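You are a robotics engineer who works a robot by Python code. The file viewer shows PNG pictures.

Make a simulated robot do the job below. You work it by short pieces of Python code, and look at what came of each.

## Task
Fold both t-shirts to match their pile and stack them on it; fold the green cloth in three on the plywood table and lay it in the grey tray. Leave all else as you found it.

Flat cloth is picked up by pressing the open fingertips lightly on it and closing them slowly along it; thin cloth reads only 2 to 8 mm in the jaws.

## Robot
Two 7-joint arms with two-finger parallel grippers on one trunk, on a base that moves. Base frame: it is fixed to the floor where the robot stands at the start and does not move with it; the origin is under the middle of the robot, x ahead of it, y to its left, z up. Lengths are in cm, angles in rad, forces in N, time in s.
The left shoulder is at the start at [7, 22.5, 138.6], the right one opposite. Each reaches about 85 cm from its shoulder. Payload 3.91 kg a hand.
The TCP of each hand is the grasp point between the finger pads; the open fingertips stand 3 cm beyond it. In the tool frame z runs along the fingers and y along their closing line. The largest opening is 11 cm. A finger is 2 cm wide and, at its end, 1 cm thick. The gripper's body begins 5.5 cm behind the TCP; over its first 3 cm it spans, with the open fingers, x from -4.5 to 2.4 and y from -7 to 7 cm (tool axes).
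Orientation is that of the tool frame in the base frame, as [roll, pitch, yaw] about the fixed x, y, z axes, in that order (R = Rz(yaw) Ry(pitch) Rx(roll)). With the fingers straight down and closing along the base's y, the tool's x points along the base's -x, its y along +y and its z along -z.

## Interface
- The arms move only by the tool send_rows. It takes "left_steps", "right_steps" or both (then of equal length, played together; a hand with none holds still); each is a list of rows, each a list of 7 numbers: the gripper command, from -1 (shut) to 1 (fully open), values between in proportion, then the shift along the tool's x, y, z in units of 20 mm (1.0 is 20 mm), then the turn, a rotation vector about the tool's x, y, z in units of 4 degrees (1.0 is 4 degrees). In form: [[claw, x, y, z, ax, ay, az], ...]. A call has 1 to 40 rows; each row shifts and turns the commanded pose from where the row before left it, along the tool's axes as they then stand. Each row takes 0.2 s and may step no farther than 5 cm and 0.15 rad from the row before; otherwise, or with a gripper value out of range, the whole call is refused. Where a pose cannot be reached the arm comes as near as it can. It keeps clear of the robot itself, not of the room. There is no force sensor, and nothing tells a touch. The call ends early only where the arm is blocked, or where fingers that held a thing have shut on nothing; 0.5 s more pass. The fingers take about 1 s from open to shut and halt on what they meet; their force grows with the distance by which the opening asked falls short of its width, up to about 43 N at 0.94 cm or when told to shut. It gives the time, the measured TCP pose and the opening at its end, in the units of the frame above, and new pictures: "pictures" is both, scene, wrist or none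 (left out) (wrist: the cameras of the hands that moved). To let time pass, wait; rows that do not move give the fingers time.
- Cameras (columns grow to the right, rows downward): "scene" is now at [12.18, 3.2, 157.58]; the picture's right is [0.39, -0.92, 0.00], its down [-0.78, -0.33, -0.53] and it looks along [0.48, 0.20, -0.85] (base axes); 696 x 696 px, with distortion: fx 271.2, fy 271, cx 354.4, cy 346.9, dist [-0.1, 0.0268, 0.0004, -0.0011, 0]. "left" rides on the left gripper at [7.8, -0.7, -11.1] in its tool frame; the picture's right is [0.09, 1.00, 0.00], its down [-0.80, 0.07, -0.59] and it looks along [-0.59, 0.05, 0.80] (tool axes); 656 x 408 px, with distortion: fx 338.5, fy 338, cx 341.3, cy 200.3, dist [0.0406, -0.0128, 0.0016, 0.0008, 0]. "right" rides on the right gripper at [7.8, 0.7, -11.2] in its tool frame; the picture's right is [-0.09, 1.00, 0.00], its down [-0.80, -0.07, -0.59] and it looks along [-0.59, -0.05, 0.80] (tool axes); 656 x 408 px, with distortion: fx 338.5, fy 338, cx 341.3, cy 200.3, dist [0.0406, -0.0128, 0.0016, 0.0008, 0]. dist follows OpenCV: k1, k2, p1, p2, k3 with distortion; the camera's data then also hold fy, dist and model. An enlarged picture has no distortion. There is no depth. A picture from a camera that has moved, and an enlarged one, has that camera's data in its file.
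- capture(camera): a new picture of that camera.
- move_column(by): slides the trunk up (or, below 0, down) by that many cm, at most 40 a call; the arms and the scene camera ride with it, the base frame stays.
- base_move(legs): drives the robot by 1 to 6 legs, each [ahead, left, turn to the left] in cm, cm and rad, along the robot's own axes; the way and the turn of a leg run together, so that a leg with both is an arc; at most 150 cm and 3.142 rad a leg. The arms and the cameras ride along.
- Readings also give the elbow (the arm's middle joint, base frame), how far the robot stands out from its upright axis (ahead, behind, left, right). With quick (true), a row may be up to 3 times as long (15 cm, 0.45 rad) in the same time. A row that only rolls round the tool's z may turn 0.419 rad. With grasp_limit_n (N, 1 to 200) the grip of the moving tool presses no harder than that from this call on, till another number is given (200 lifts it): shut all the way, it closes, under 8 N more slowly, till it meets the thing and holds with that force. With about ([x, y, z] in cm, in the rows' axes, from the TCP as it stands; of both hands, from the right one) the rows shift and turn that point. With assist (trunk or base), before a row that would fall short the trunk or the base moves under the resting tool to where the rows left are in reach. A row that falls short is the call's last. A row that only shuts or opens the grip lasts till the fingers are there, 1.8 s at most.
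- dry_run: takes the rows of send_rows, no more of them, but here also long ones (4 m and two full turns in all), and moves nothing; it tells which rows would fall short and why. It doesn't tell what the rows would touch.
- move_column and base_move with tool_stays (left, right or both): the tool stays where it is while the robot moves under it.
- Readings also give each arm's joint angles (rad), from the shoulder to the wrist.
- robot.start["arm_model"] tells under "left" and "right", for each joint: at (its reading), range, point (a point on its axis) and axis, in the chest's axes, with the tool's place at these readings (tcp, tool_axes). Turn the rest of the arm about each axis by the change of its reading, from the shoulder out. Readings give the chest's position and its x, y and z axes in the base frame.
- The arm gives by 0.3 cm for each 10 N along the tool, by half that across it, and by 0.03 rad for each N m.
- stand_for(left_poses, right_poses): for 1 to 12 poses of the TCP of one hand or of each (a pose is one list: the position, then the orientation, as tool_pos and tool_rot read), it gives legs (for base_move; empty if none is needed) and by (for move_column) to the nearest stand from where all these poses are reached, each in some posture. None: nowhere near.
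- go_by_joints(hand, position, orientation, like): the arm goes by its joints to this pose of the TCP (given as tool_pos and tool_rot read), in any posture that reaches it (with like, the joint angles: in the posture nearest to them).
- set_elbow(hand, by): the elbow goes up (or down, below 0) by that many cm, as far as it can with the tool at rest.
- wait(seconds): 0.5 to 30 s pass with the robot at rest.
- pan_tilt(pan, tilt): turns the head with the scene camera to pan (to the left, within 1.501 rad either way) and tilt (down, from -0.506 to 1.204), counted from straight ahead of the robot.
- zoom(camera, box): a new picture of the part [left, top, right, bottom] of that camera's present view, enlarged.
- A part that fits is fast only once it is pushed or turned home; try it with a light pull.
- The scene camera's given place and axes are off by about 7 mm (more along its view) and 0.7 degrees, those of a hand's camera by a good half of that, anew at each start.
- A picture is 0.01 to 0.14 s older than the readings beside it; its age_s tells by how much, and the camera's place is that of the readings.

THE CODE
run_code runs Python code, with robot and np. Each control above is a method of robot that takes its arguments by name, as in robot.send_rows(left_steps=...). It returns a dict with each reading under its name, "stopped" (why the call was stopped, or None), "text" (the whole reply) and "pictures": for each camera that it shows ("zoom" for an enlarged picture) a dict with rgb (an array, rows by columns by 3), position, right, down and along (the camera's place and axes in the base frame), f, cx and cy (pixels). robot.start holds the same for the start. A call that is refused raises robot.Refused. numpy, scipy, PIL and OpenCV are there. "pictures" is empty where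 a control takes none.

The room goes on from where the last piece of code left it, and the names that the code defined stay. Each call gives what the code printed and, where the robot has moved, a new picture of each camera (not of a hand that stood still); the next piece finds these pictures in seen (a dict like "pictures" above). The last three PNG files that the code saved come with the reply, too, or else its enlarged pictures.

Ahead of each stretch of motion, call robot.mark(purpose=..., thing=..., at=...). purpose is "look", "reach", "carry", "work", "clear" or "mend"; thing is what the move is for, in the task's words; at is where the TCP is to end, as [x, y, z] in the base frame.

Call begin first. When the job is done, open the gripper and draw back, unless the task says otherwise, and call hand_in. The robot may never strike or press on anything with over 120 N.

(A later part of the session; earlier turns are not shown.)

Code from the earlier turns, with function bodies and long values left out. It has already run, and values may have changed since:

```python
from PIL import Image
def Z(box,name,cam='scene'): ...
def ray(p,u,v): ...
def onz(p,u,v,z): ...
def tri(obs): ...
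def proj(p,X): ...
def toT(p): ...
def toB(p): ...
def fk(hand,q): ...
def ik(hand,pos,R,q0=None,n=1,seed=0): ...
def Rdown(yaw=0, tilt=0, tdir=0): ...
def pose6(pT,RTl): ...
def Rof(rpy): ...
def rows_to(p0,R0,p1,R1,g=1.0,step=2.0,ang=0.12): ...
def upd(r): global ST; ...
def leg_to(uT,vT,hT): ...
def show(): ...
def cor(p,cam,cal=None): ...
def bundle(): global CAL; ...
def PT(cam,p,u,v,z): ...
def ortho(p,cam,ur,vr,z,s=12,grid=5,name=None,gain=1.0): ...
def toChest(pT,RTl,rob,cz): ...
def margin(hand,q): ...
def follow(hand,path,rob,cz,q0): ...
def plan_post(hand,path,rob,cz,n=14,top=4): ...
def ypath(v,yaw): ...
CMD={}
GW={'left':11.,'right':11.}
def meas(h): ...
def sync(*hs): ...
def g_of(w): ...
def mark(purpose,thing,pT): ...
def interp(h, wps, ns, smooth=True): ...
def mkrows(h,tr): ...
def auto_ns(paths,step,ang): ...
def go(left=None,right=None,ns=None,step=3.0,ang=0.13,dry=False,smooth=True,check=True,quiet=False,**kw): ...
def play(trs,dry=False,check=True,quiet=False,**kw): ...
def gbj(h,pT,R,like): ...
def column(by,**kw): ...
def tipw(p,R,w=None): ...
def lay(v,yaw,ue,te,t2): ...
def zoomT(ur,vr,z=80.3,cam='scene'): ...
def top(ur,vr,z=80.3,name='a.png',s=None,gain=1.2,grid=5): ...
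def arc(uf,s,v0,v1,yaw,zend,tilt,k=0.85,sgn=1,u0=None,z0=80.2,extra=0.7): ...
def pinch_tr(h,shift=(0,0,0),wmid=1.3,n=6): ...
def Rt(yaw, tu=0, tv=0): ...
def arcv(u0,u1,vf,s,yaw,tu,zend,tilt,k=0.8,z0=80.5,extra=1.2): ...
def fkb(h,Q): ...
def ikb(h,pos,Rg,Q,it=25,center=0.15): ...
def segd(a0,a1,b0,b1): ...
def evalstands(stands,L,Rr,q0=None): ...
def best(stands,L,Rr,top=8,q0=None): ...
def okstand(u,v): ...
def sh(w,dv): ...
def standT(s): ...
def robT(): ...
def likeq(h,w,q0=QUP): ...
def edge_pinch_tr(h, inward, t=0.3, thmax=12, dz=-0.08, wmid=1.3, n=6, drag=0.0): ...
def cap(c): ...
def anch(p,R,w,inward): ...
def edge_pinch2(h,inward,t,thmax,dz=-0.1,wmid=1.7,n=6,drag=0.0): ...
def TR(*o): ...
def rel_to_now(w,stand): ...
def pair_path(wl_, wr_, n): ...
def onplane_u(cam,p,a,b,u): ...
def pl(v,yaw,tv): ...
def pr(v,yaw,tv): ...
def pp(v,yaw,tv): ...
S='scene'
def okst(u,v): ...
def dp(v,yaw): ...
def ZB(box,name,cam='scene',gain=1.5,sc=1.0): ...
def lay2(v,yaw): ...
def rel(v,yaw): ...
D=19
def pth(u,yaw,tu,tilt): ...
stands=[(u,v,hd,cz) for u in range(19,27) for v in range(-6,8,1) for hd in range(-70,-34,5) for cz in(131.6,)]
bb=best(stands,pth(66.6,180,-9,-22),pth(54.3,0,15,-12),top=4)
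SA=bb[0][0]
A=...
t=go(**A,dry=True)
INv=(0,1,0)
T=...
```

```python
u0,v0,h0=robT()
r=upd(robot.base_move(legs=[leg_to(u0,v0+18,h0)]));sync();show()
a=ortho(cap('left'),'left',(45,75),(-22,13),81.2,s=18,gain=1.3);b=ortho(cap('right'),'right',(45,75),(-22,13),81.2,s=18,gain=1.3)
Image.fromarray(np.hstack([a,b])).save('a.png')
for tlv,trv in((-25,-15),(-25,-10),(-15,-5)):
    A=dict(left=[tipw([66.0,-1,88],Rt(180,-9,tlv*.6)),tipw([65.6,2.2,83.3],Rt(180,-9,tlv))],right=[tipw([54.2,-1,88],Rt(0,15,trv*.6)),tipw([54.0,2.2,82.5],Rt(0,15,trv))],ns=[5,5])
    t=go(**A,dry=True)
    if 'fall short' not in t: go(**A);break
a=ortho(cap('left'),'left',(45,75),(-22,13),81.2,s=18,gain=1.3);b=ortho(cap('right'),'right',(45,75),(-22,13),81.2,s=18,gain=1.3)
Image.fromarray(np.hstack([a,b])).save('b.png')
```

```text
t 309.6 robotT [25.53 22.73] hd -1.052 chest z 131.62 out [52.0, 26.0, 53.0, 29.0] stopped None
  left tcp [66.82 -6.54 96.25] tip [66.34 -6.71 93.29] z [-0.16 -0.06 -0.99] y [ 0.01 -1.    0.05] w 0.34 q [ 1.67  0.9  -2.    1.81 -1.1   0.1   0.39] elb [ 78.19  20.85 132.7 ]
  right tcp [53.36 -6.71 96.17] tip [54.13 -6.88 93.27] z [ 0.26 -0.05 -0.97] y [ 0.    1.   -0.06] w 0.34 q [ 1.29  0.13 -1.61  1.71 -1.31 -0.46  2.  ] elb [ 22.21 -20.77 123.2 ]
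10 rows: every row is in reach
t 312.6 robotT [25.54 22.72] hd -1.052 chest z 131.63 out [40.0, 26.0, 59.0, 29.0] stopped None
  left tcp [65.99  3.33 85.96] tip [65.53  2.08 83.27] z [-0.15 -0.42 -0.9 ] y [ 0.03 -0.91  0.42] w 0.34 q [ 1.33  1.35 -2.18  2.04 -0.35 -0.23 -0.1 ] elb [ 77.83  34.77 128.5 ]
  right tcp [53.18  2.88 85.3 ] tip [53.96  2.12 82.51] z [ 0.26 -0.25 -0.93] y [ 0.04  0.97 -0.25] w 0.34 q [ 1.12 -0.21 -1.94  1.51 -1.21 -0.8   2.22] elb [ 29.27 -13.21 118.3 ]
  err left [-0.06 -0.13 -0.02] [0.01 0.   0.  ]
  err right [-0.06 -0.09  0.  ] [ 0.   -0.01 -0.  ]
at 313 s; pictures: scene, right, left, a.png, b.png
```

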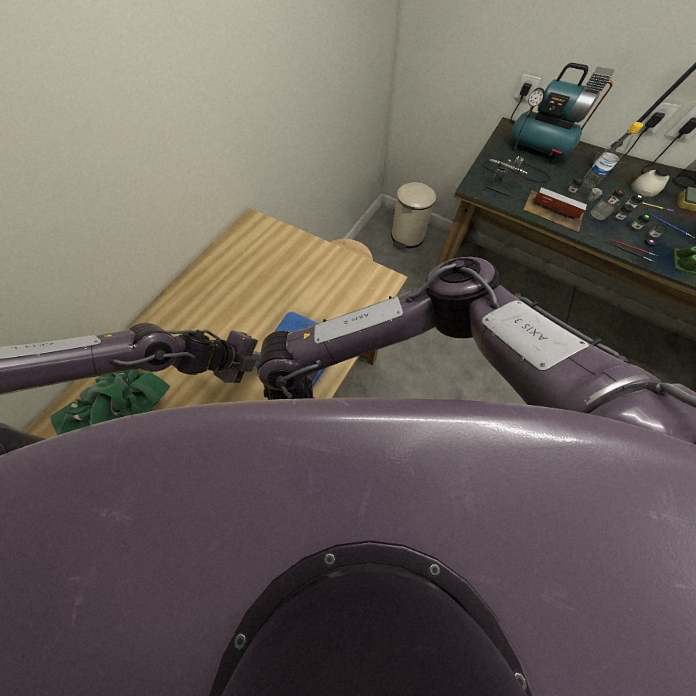

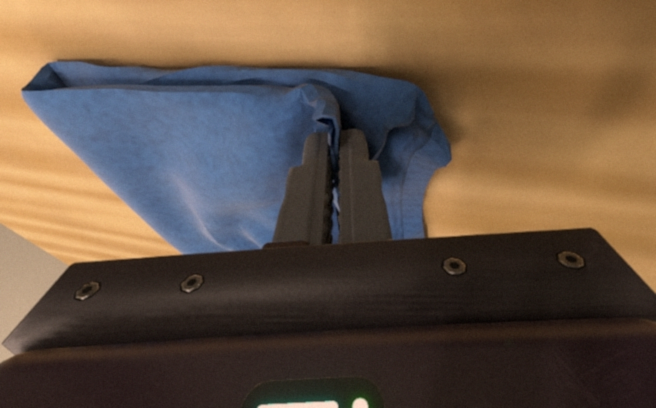

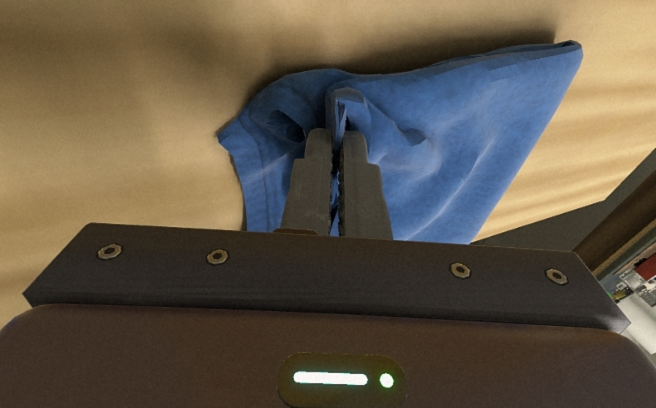

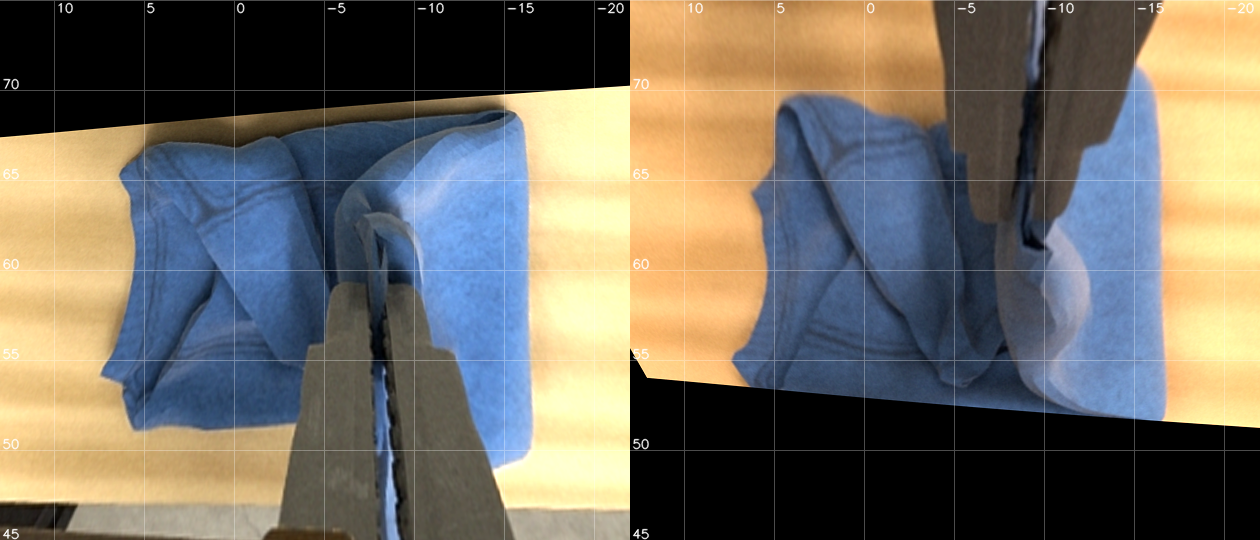

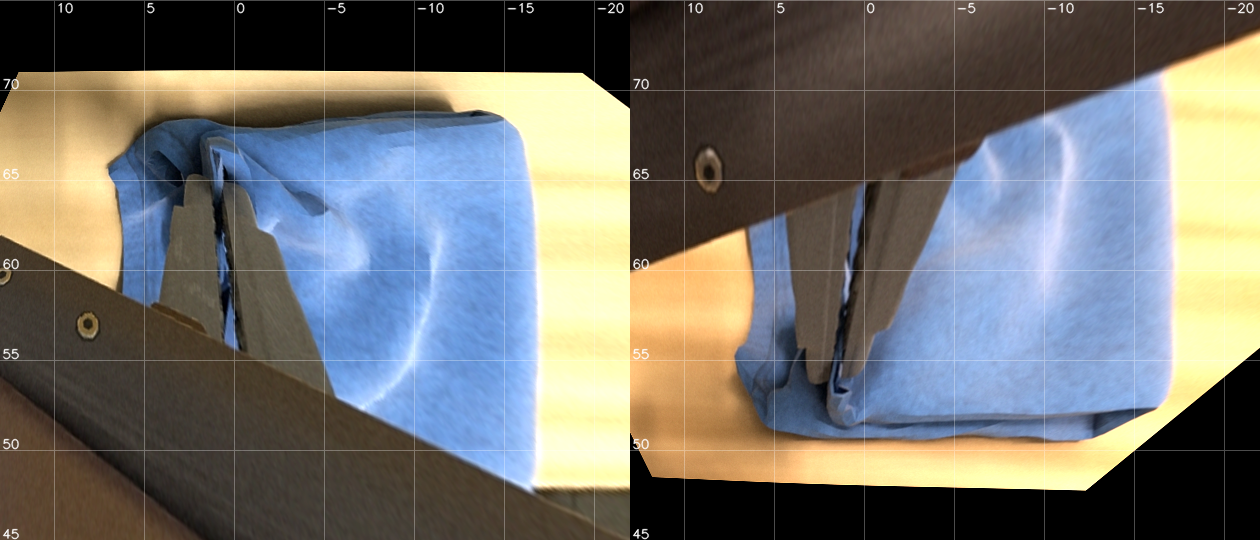

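```python
A=dict(left=[tipw([65.5,3.7,83.2],Rt(180,-9,-25))],right=[tipw([53.8,3.7,82.4],Rt(0,15,-12))],ns=[3])
t=go(**A,dry=True)
if 'fall short' not in t: go(**A,quiet=True)
mark('clear','blue t-shirt',[60,4,91])
A=dict(left=[tipw([65.5,4.1,83.4],Rt(180,-9,-25),1.8),tipw([65.7,6,85],Rt(180,-9,-25),2.0),tipw([66.2,5,88.5],Rt(180,-9,-12),3)],
       right=[tipw([53.8,4.0,82.5],Rt(0,15,-11),1.8),tipw([53.6,5.8,84.3],Rt(0,15,-8),2.0),tipw([53.4,4.5,88],Rt(0,15,-2),3)],ns=[3,3,3])
t=go(**A,dry=True)
if 'fall short' not in t:
    go(**A,quiet=True)
    mark('reach','blue t-shirt',[60,-15,92])
    go(left=[tipw([66.6,-13,90],Rt(180,-9,8),5)],right=[tipw([53.6,-13,90],Rt(0,15,8),5)],ns=[8])
    a=ortho(cap('left'),'left',(45,75),(-22,13),81.5,s=18,gain=1.3);b=ortho(cap('right'),'right',(45,75),(-22,13),81.5,s=18,gain=1.3)
    Image.fromarray(np.hstack([a,b])).save('b.png')
    zz=top((45,75),(-22,13),81.8,s=24,gain=1.4)
```

```text
3 rows: every row is in reach
9 rows: every row is in reach
t 319.5 robotT [25.54 22.72] hd -1.052 chest z 131.69 out [61.0, 26.0, 43.0, 35.0] stopped None
  left tcp [ 67.03 -13.61  92.89] tip [ 66.56 -13.18  89.96] z [-0.16  0.14 -0.98] y [-0.01 -0.99 -0.14] w 5.04 q [ 1.53  0.49 -1.95  1.26 -1.27  0.27  0.26] elb [ 73.25   9.8  129.9 ]
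  right tcp [ 52.79 -13.58  92.84] tip [ 53.57 -13.16  89.97] z [ 0.26  0.14 -0.96] y [-0.02  0.99  0.14] w 5.08 q [ 1.26  0.28 -1.61  1.52 -1.13 -0.19  1.67] elb [ 17.78 -22.28 122.7 ]
  err left [-0.04 -0.19 -0.04] [0. 0. 0.]
  err right [-0.04 -0.17 -0.03] [ 0. -0.  0.]
at 320 s; pictures: scene, right, left, b.png, a.png
```

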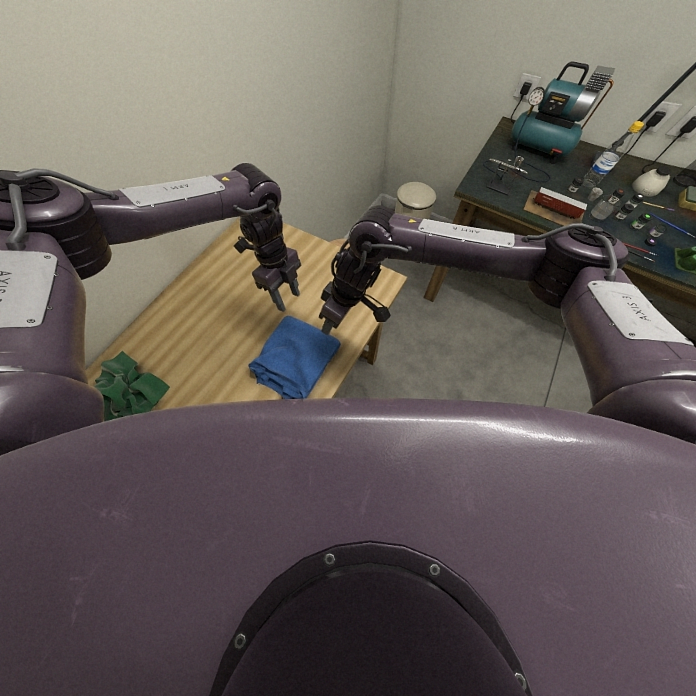

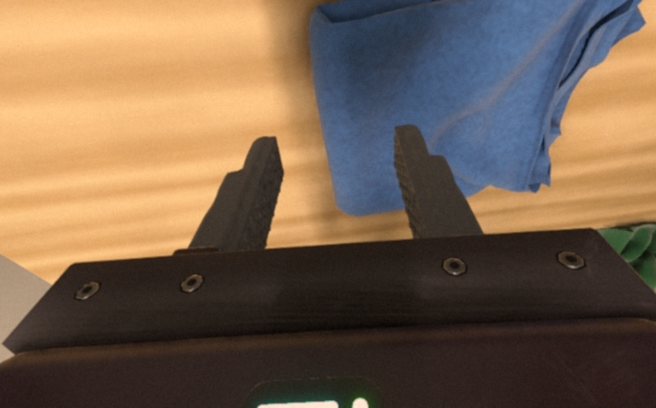

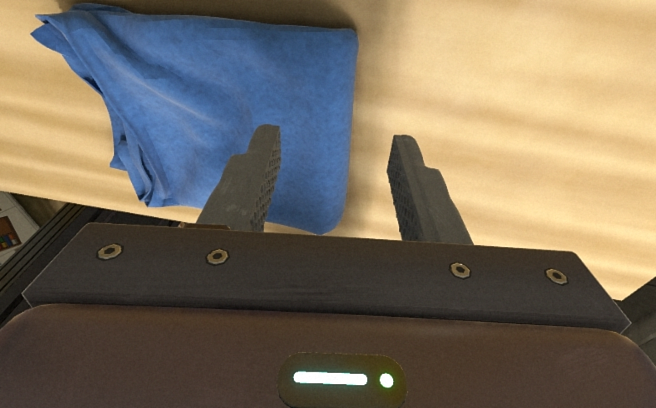

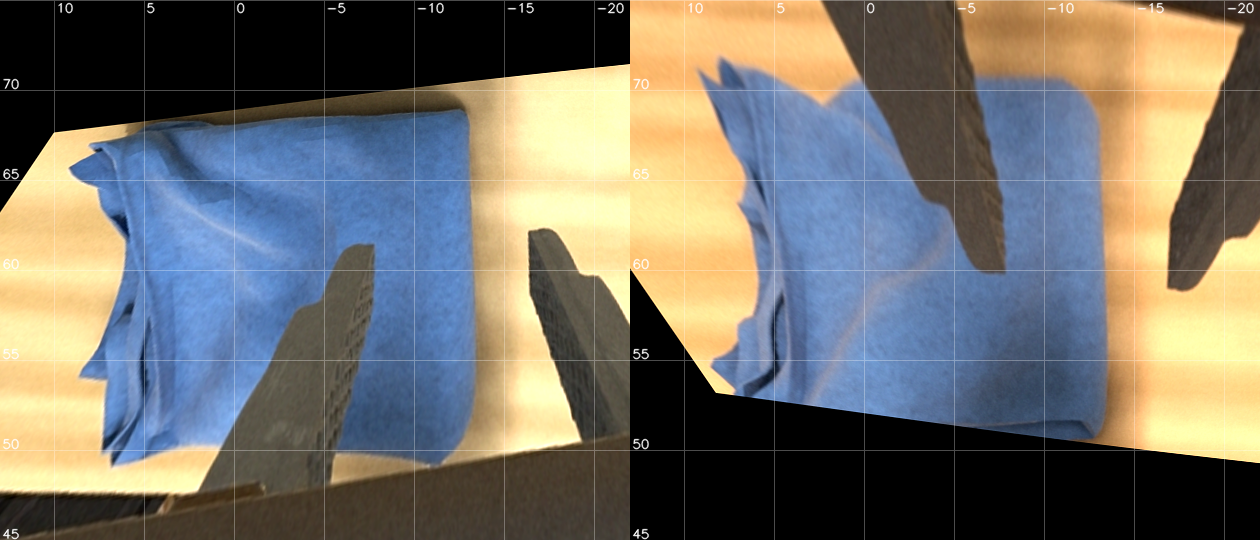

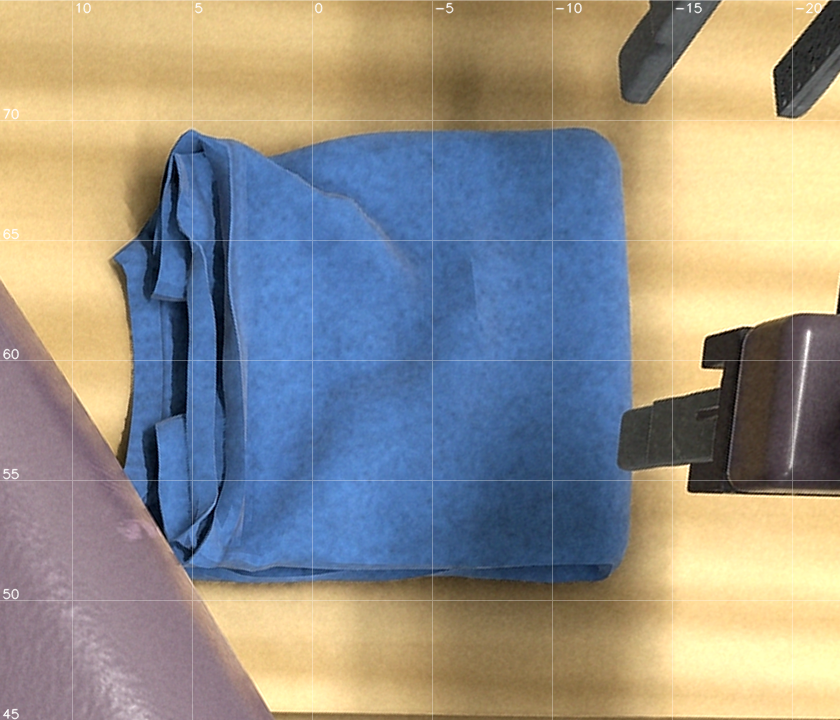

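```python
A=dict(left=[anch([66.1,-10.6,85],Rt(180,-9,8),5.4,INv),anch([66.1,-10.6,81.0],Rt(180,-9,7),5.4,INv)],right=[anch([54.2,-10.8,85],Rt(0,15,8),5.4,INv),anch([54.2,-10.8,81.08],Rt(0,15,7),5.4,INv)],ns=[4,5])
go(**A)
zl=ZB([230,50,450,230],'a.png','left',gain=1.3);zr=ZB([230,50,450,230],'b.png','right',gain=1.3)
```

```text
t 321.7 robotT [25.54 22.72] hd -1.052 chest z 131.62 out [61.0, 26.0, 40.0, 33.0] stopped None
  left tcp [ 66.5  -13.79  83.64] tip [ 66.02 -13.42  80.7 ] z [-0.16  0.12 -0.98] y [-0.01 -0.99 -0.12] w 5.34 q [ 1.35  0.39 -1.99  1.05 -1.11  0.24  0.2 ] elb [ 70.94   8.17 124.6 ]
  right tcp [ 53.46 -13.99  83.72] tip [ 54.23 -13.62  80.85] z [ 0.26  0.12 -0.96] y [-0.01  0.99  0.13] w 5.38 q [ 1.14  0.2  -1.73  1.29 -0.95 -0.2   1.51] elb [ 19.65 -20.14 119.  ]
  err left [-0.04 -0.14  0.03] [-0.  0. -0.]
  err right [-0.01 -0.15  0.09] [ 0.01  0.   -0.  ]
at 322 s; pictures: scene, right, left, a.png, b.png
```

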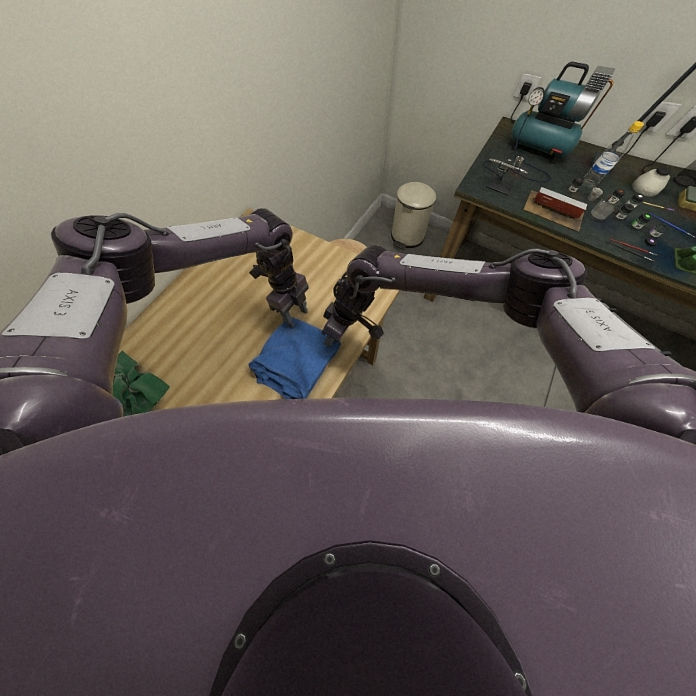

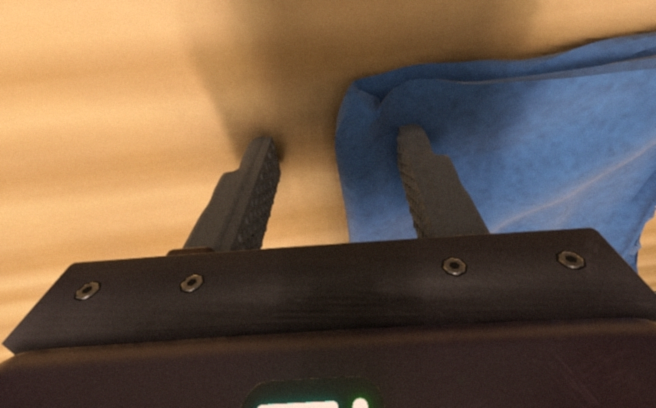

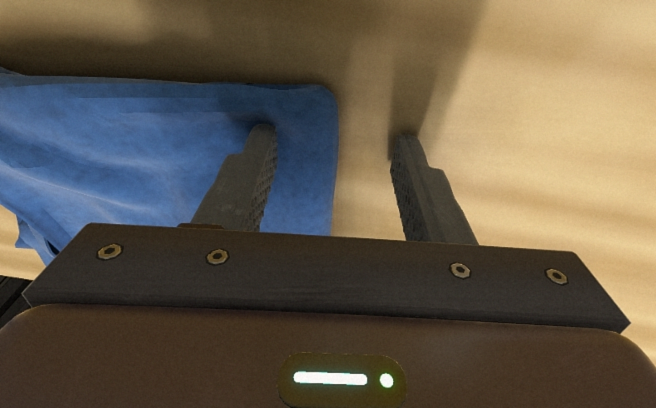

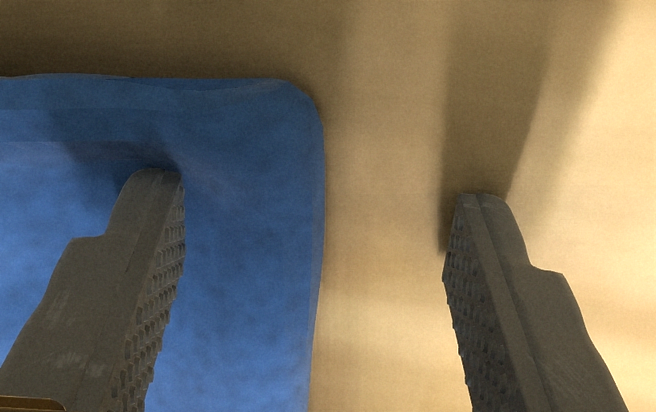

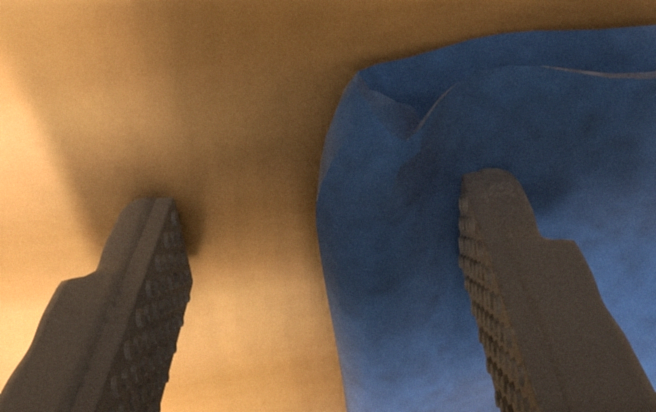

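```python
mark('carry','blue t-shirt',[52,61,91])
for tm in(20,17,14):
    T={'left':edge_pinch2('left',INv,.75,tm,drag=.2,dz=-.05),'right':edge_pinch2('right',INv,.75,20,drag=.2,dz=-.05)}
    t=play(T,dry=True)
    if 'fall short' not in t: play(T);break
go(left=[tipw([66.1,-10,88],Rt(180,-9,10))],right=[tipw([54.1,-10.2,88],Rt(0,15,10))],ns=[5])
zl=ZB([230,50,450,230],'a.png','left',gain=1.3);zr=ZB([230,50,450,230],'b.png','right',gain=1.3)
```

```text
10 rows: every row is in reach
t 323.9 robotT [25.54 22.71] hd -1.052 chest z 131.61 out [64.0, 26.0, 33.0, 33.0] stopped None
  left tcp [ 66.55 -12.68  83.64] tip [ 66.09 -11.67  80.86] z [-0.15  0.34 -0.93] y [-0.01 -0.94 -0.34] w 0.6 q [ 1.32  0.14 -2.13  0.68 -1.33  0.46  0.07] elb [ 65.11   3.56 123.  ]
  right tcp [ 53.57 -12.78  83.89] tip [ 54.37 -11.78  81.18] z [ 0.27  0.33 -0.9 ] y [-0.02  0.94  0.34] w 0.63 q [ 1.1   0.19 -1.67  1.19 -0.98  0.02  1.46] elb [ 19.4  -19.71 118.  ]
  err left [-0.02 -0.44  0.06] [-0. -0.  0.]
  err right [ 0.13 -0.36  0.29] [-0.   -0.01 -0.  ]
t 325.3 robotT [25.53 22.72] hd -1.052 chest z 131.58 out [59.0, 26.0, 44.0, 34.0] stopped None
  left tcp [ 66.51 -10.69  90.88] tip [ 66.06 -10.18  87.96] z [-0.15  0.17 -0.97] y [-0.01 -0.99 -0.17] w 0.58 q [ 1.49  0.54 -1.95  1.33 -1.26  0.23  0.28] elb [ 74.01  11.11 128.8 ]
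  right tcp [ 53.3  -10.93  90.84] tip [ 54.07 -10.42  87.99] z [ 0.26  0.17 -0.95] y [-0.02  0.98  0.17] w 0.58 q [ 1.22  0.24 -1.64  1.51 -1.09 -0.2   1.68] elb [ 18.76 -21.5  121.3 ]
  err left [-0.05 -0.17 -0.04] [-0. -0. -0.]
  err right [-0.03 -0.22 -0.01] [ 0. -0. -0.]
at 325 s; pictures: scene, right, left, a.png, b.png
```

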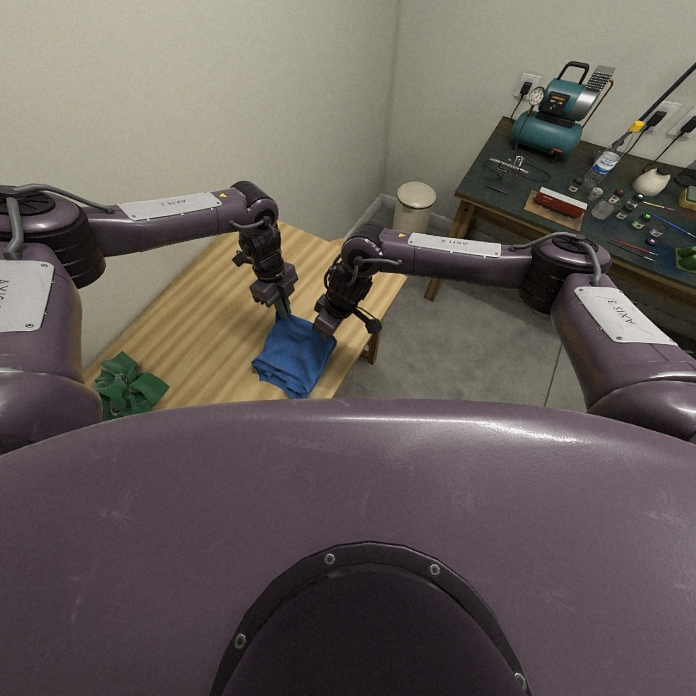

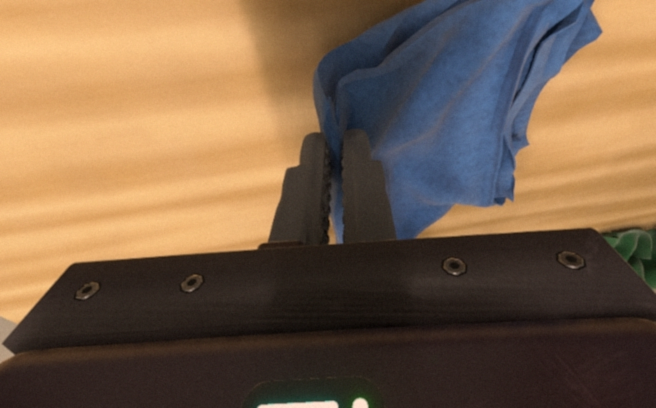

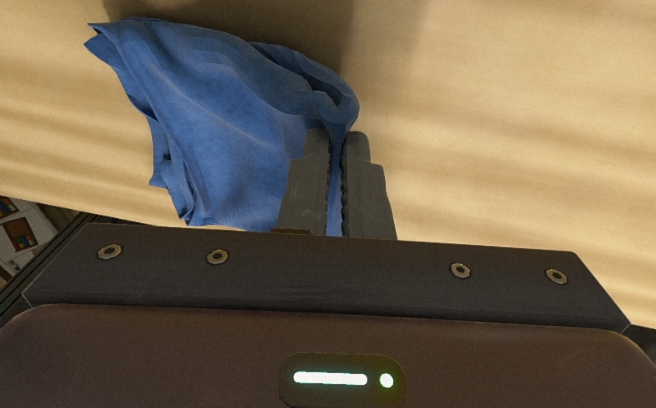

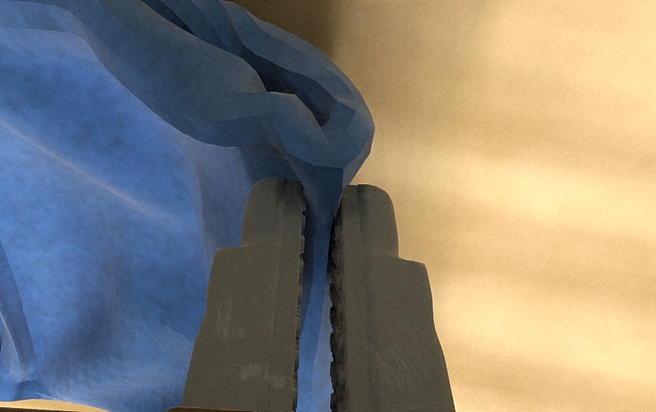

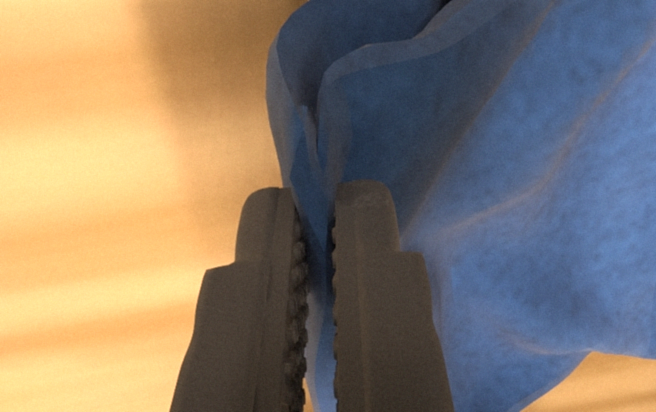

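```python
show()
print(robT(), CMD, GW)
```

```text
t 325.3 robotT [25.53 22.72] hd -1.052 chest z 131.58 out [59.0, 26.0, 44.0, 34.0] stopped None
  left tcp [ 66.51 -10.69  90.88] tip [ 66.06 -10.18  87.96] z [-0.15  0.17 -0.97] y [-0.01 -0.99 -0.17] w 0.58 q [ 1.49  0.54 -1.95  1.33 -1.26  0.23  0.28] elb [ 74.01  11.11 128.8 ]
  right tcp [ 53.3  -10.93  90.84] tip [ 54.07 -10.42  87.99] z [ 0.26  0.17 -0.95] y [-0.02  0.98  0.17] w 0.58 q [ 1.22  0.24 -1.64  1.51 -1.09 -0.2   1.68] elb [ 18.76 -21.5  121.3 ]
(np.float64(25.529792937828372), np.float64(22.72069260721619), -1.052) {'left': (array([ 66.57, -10.52,  90.92]), array([[ 0.99, -0.01, -0.16],
       [ 0.01, -0.98,  0.17],
       [-0.16, -0.17, -0.97]])), 'right': (array([ 53.33, -10.72,  90.85]), array([[-0.97, -0.02,  0.26],
       [ 0.02,  0.98,  0.17],
       [-0.26,  0.17, -0.95]]))} {'left': 0.0, 'right': 0.0}
at 325 s; pictures: none, as the robot has not moved
```

```python
mark('carry','blue t-shirt',[71,61,116])
L=[tipw([66.1,-6,98],Rt(180,-7,5)),tipw([66.1,-2,112],Rt(180,-3,0))]
R=[tipw([54.1,-6,98],Rt(0,15,5)),tipw([54.1,-2,112],Rt(0,16,0))]
t=go(left=L,right=R,dry=True)
if 'fall short' not in t: go(left=L,right=R)
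```

```text
9 rows: every row is in reach
t 328.6 robotT [25.53 22.72] hd -1.052 chest z 131.6 out [48.0, 26.0, 53.0, 29.0] stopped None
  left tcp [ 66.21  -2.05 114.98] tip [ 66.05  -2.04 111.98] z [-0.05  0.   -1.  ] y [-0. -1. -0.] w 0.58 q [ 2.37  0.92 -2.18  2.09 -1.36  0.46  0.57] elb [ 75.84  25.85 144.8 ]
  right tcp [ 53.23  -2.1  114.87] tip [ 54.06  -2.09 111.99] z [ 0.28  0.   -0.96] y [-0.  1.  0.] w 0.58 q [ 1.99  0.09 -1.62  1.94 -1.21  0.17  2.44] elb [ 22.72 -19.04 143.7 ]
  err left [-0.04 -0.05 -0.02] [ 0.  0. -0.]
  err right [-0.04 -0.1  -0.01] [0. 0. 0.]
at 329 s; pictures: scene, right, left
```

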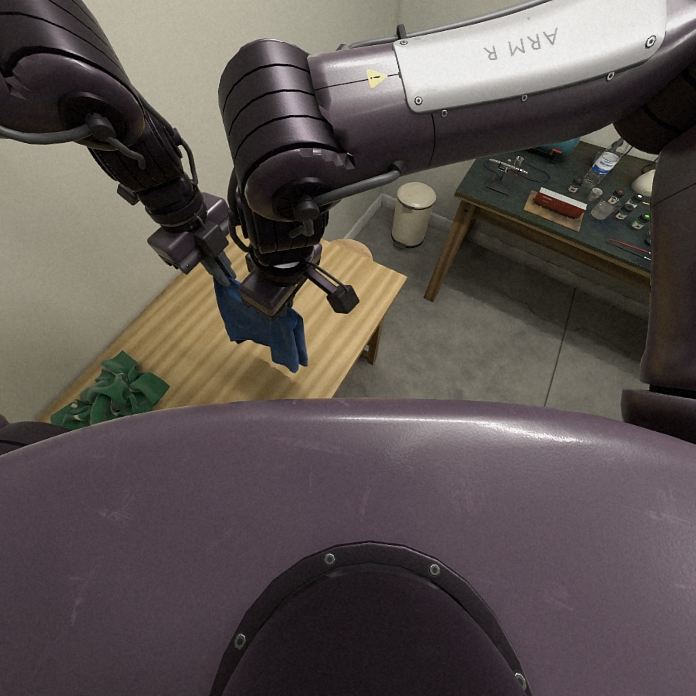

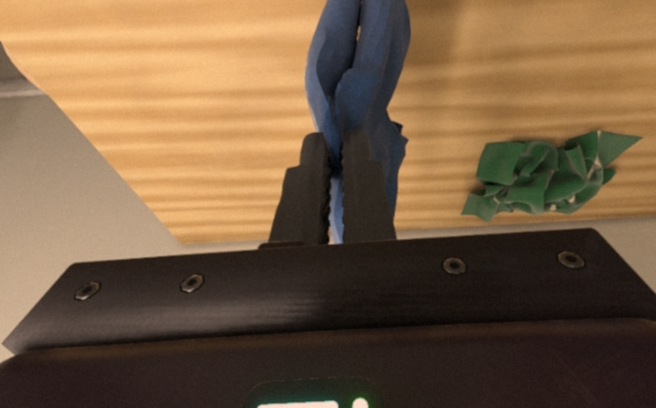

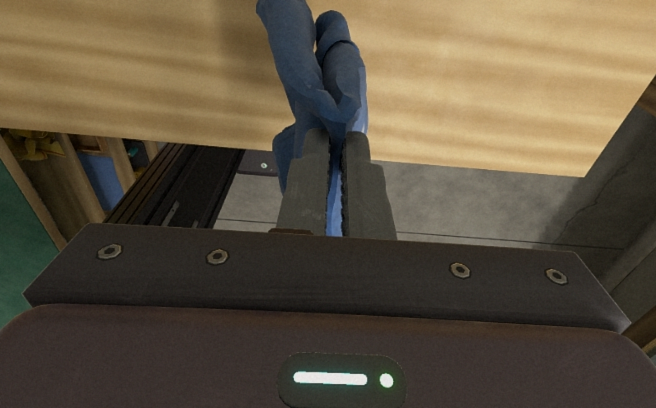

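```python
PS=(14,32,15)
wl_=rel_to_now(tipw([71,67,113],Rt(-90,5,-14)),PS); wr_=rel_to_now(tipw([71,55,113],Rt(90,5,14)),PS)
print(wl_[0],wr_[0])
t=play(pair_path(wl_,wr_,14),dry=True)
print(leg_to(14,32,np.radians(15)))
Z([200,250,340,390],'a.png')
```

```text
[ 74.5  -23.08 115.9 ] [ 61.5 -26.5 115.9]
14 rows: every row is in reach
[-15.289239299153325, 4.439018839666478, 1.3137993877991496]
at 330 s; pictures: scene, a.png
```

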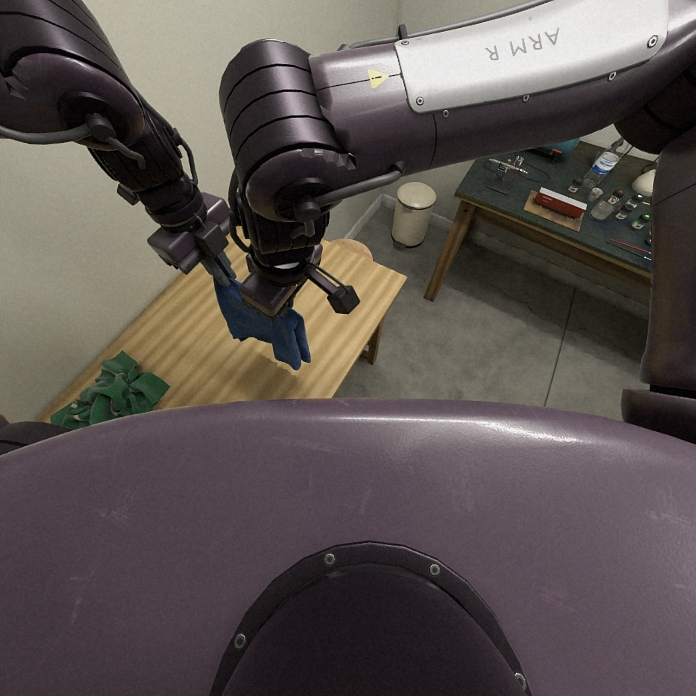

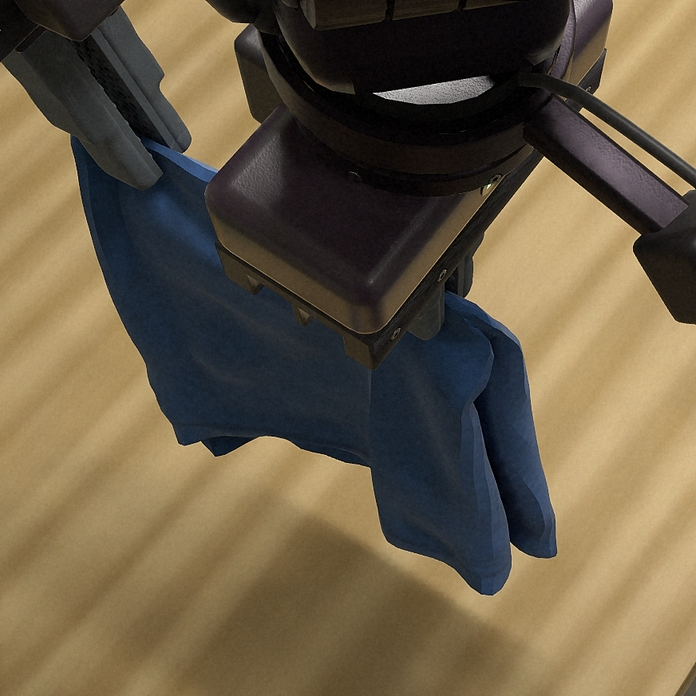

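```python
play(pair_path(wl_,wr_,14),quiet=True)
r=upd(robot.base_move(legs=[leg_to(14,32,np.radians(15))]));sync();print(r['stopped'])
r=upd(robot.pan_tilt(pan=0.25,tilt=1.1));show()
zz=top((42,82),(42,82),86)
```

```text
None
t 338.8 robotT [14.21 31.69] hd 0.266 chest z 131.57 out [70.0, 26.0, 41.0, 28.0] stopped None
  left tcp [ 70.59  67.33 115.91] tip [ 70.85  66.61 113.01] z [ 0.09 -0.24 -0.97] y [1.   0.01 0.09] w 0.54 q [ 2.04  0.41 -2.21  1.04 -1.2   0.78  0.42] elb [ 37.35  71.96 143.2 ]
  right tcp [ 70.62  53.99 116.  ] tip [ 70.88  54.71 113.1 ] z [ 0.09  0.24 -0.97] y [-1.    0.01 -0.09] w 0.49 q [ 1.99 -0.04 -1.98  1.05 -1.12  0.53  1.46] elb [ 52.71  21.86 143.1 ]
at 339 s; pictures: scene, right, left, a.png
```

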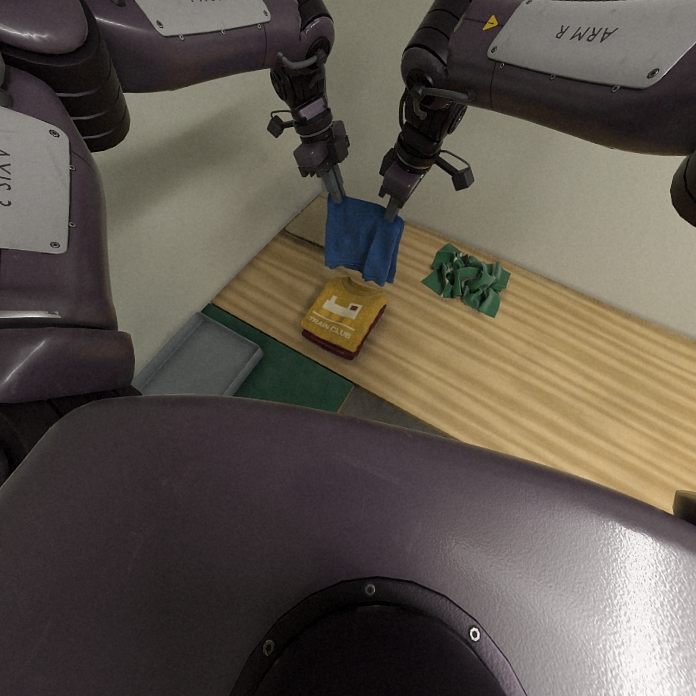

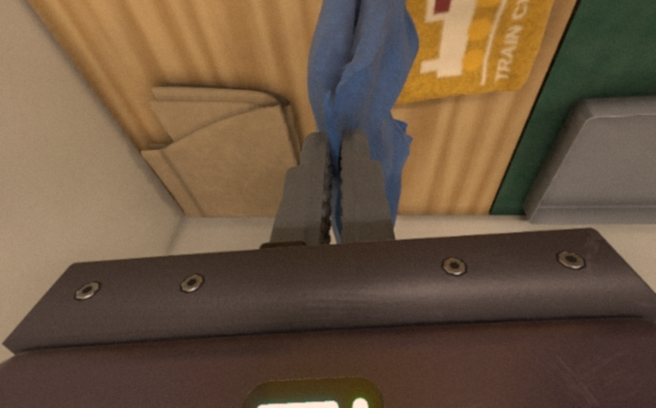

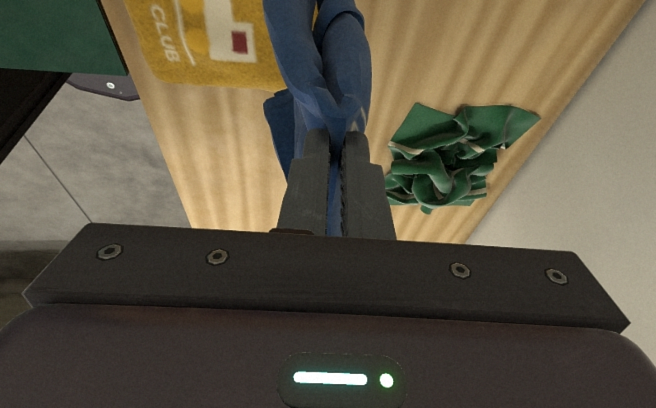

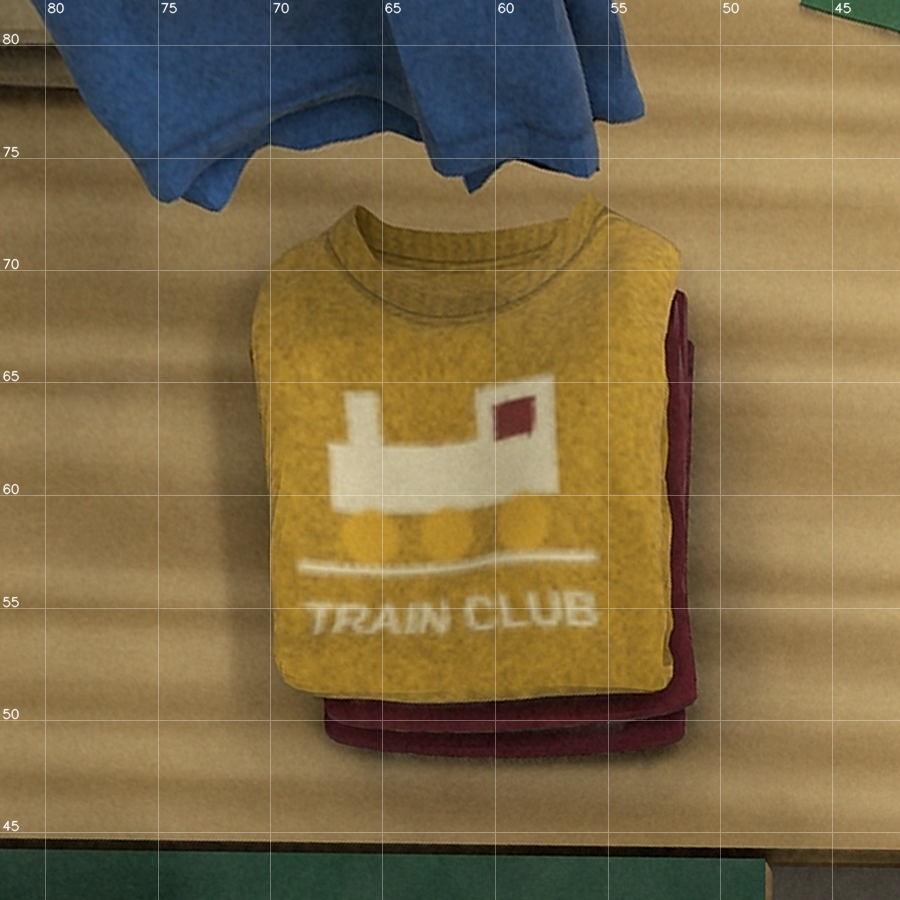

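```python
zb=Z([300,175,430,305],'a.png')
```

```text
at 339 s; pictures: a.png
```

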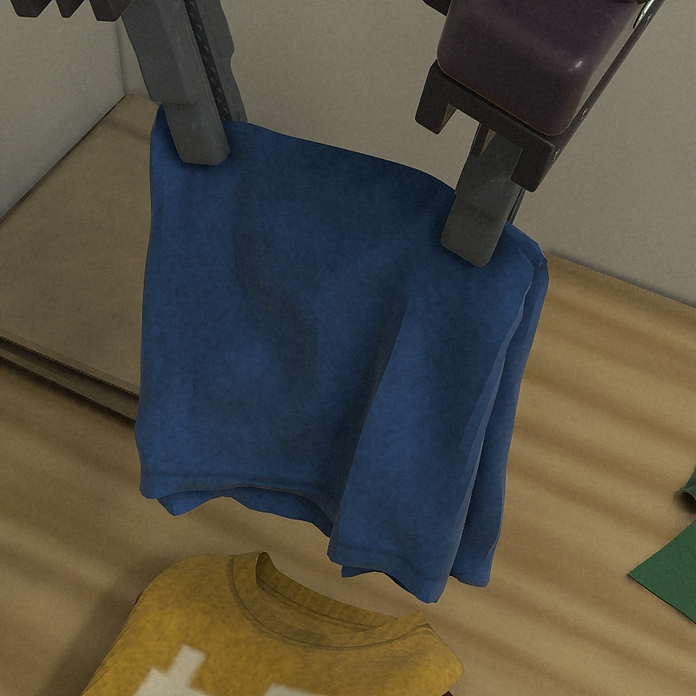

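```python
for n,(a,b),u in [('tipL',(205,163),70),('tipR',(478,265),70),('topL',(160,105),71),('topR',(547,257),71),('botL',(143,495),70),('botL2',(175,515),71.5),('botR',(436,602),67.5),('botR2',(488,585),71),('mid',(330,558),68),('neck',(345,577),71.5)]:
    print(n,onplane_u(S,zb,a,b,u).round(1))
```

```text
tipL [ 70.   66.6 112.5]
tipR [ 70.   53.9 112.4]
topL [ 71.   69.3 113.5]
topR [ 71.   51.5 113. ]
botL [70.  72.4 90.1]
botL2 [71.5 71.4 87.5]
botR [67.5 52.8 95. ]
botR2 [71.  51.4 93.5]
mid [68.  59.1 94.2]
neck [71.5 59.9 88.6]
at 339 s; pictures: none, as the robot has not moved
```

```python
pl=cap('left');pr=cap('right')
ortho(pl,'left',(45,80),(45,75),86,s=22,name='a.png',gain=1.1)
ortho(pr,'right',(45,80),(45,75),86,s=22,name='b.png',gain=1.1)
for z in (84,85,86,87): print(z,PT('left',pl,240,43,z).round(2))
```

```text
84 [61.94 56.81 84.  ]
85 [62.12 57.31 85.  ]
86 [62.3  57.81 86.  ]
87 [62.48 58.31 87.  ]
at 339 s; pictures: a.png, b.png
```

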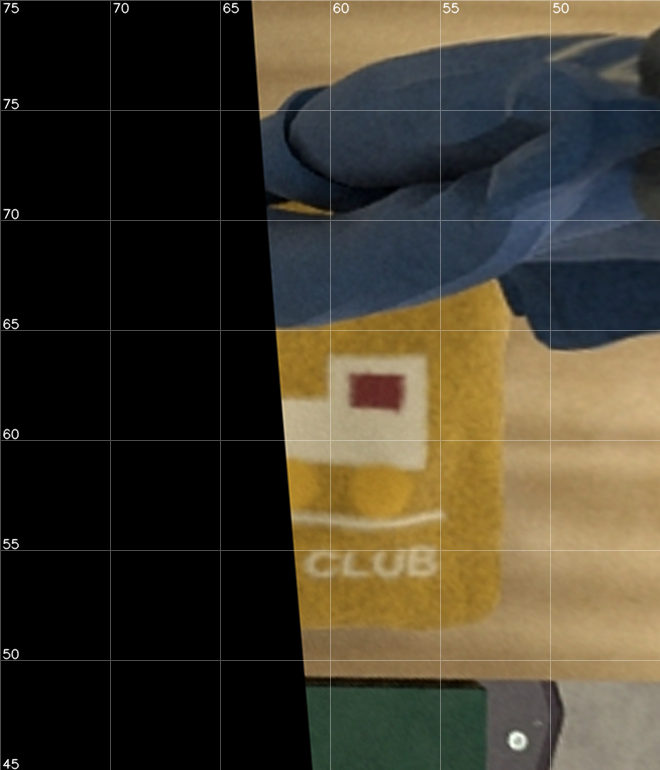

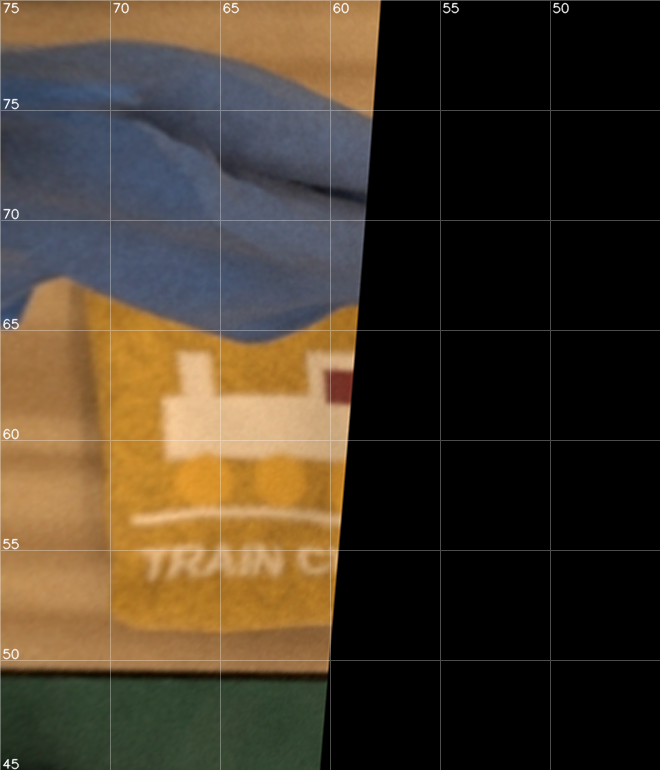

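```python
path=[(77,109.6,12),(74.6,105.9,14),(63.8,97.3,24),(53.9,89.2,42),(53.0,88.7,42)]
L=[tipw([u,67.0,z],Rt(-90,t,-13)) for u,z,t in path]
R=[tipw([u,55.0,z],Rt(90,t,13)) for u,z,t in path]
mark('carry','blue t-shirt',[51,61,91])
t=go(left=L,right=R,ns=[4,3,7,7,2],dry=True)
if 'fall short' not in t:
    go(left=L,right=R,ns=[4,3,7,7,2]);zz=top((42,82),(42,82),89)
```

```text
23 rows: every row is in reach
t 345.0 robotT [14.21 31.69] hd 0.266 chest z 131.61 out [48.0, 26.0, 59.0, 29.0] stopped None
  left tcp [51.14 67.56 90.86] tip [53.12 66.94 88.7 ] z [ 0.66 -0.21 -0.72] y [0.75 0.08 0.66] w 0.51 q [ 1.29  1.36 -2.12  2.02 -0.02 -0.25  0.01] elb [ 14.93  85.24 128.4 ]
  right tcp [51.1  54.42 90.87] tip [53.09 55.04 88.72] z [ 0.66  0.21 -0.72] y [-0.74  0.08 -0.66] w 0.48 q [ 1.3  -0.28 -2.02  1.45 -1.33 -0.98  2.11] elb [ 50.53  28.3  123.3 ]
  err left [ 0.13 -0.05  0.  ] [-0.  0. -0.]
  err right [0.09 0.04 0.01] [ 0. -0. -0.]
at 345 s; pictures: scene, right, left, a.png
```

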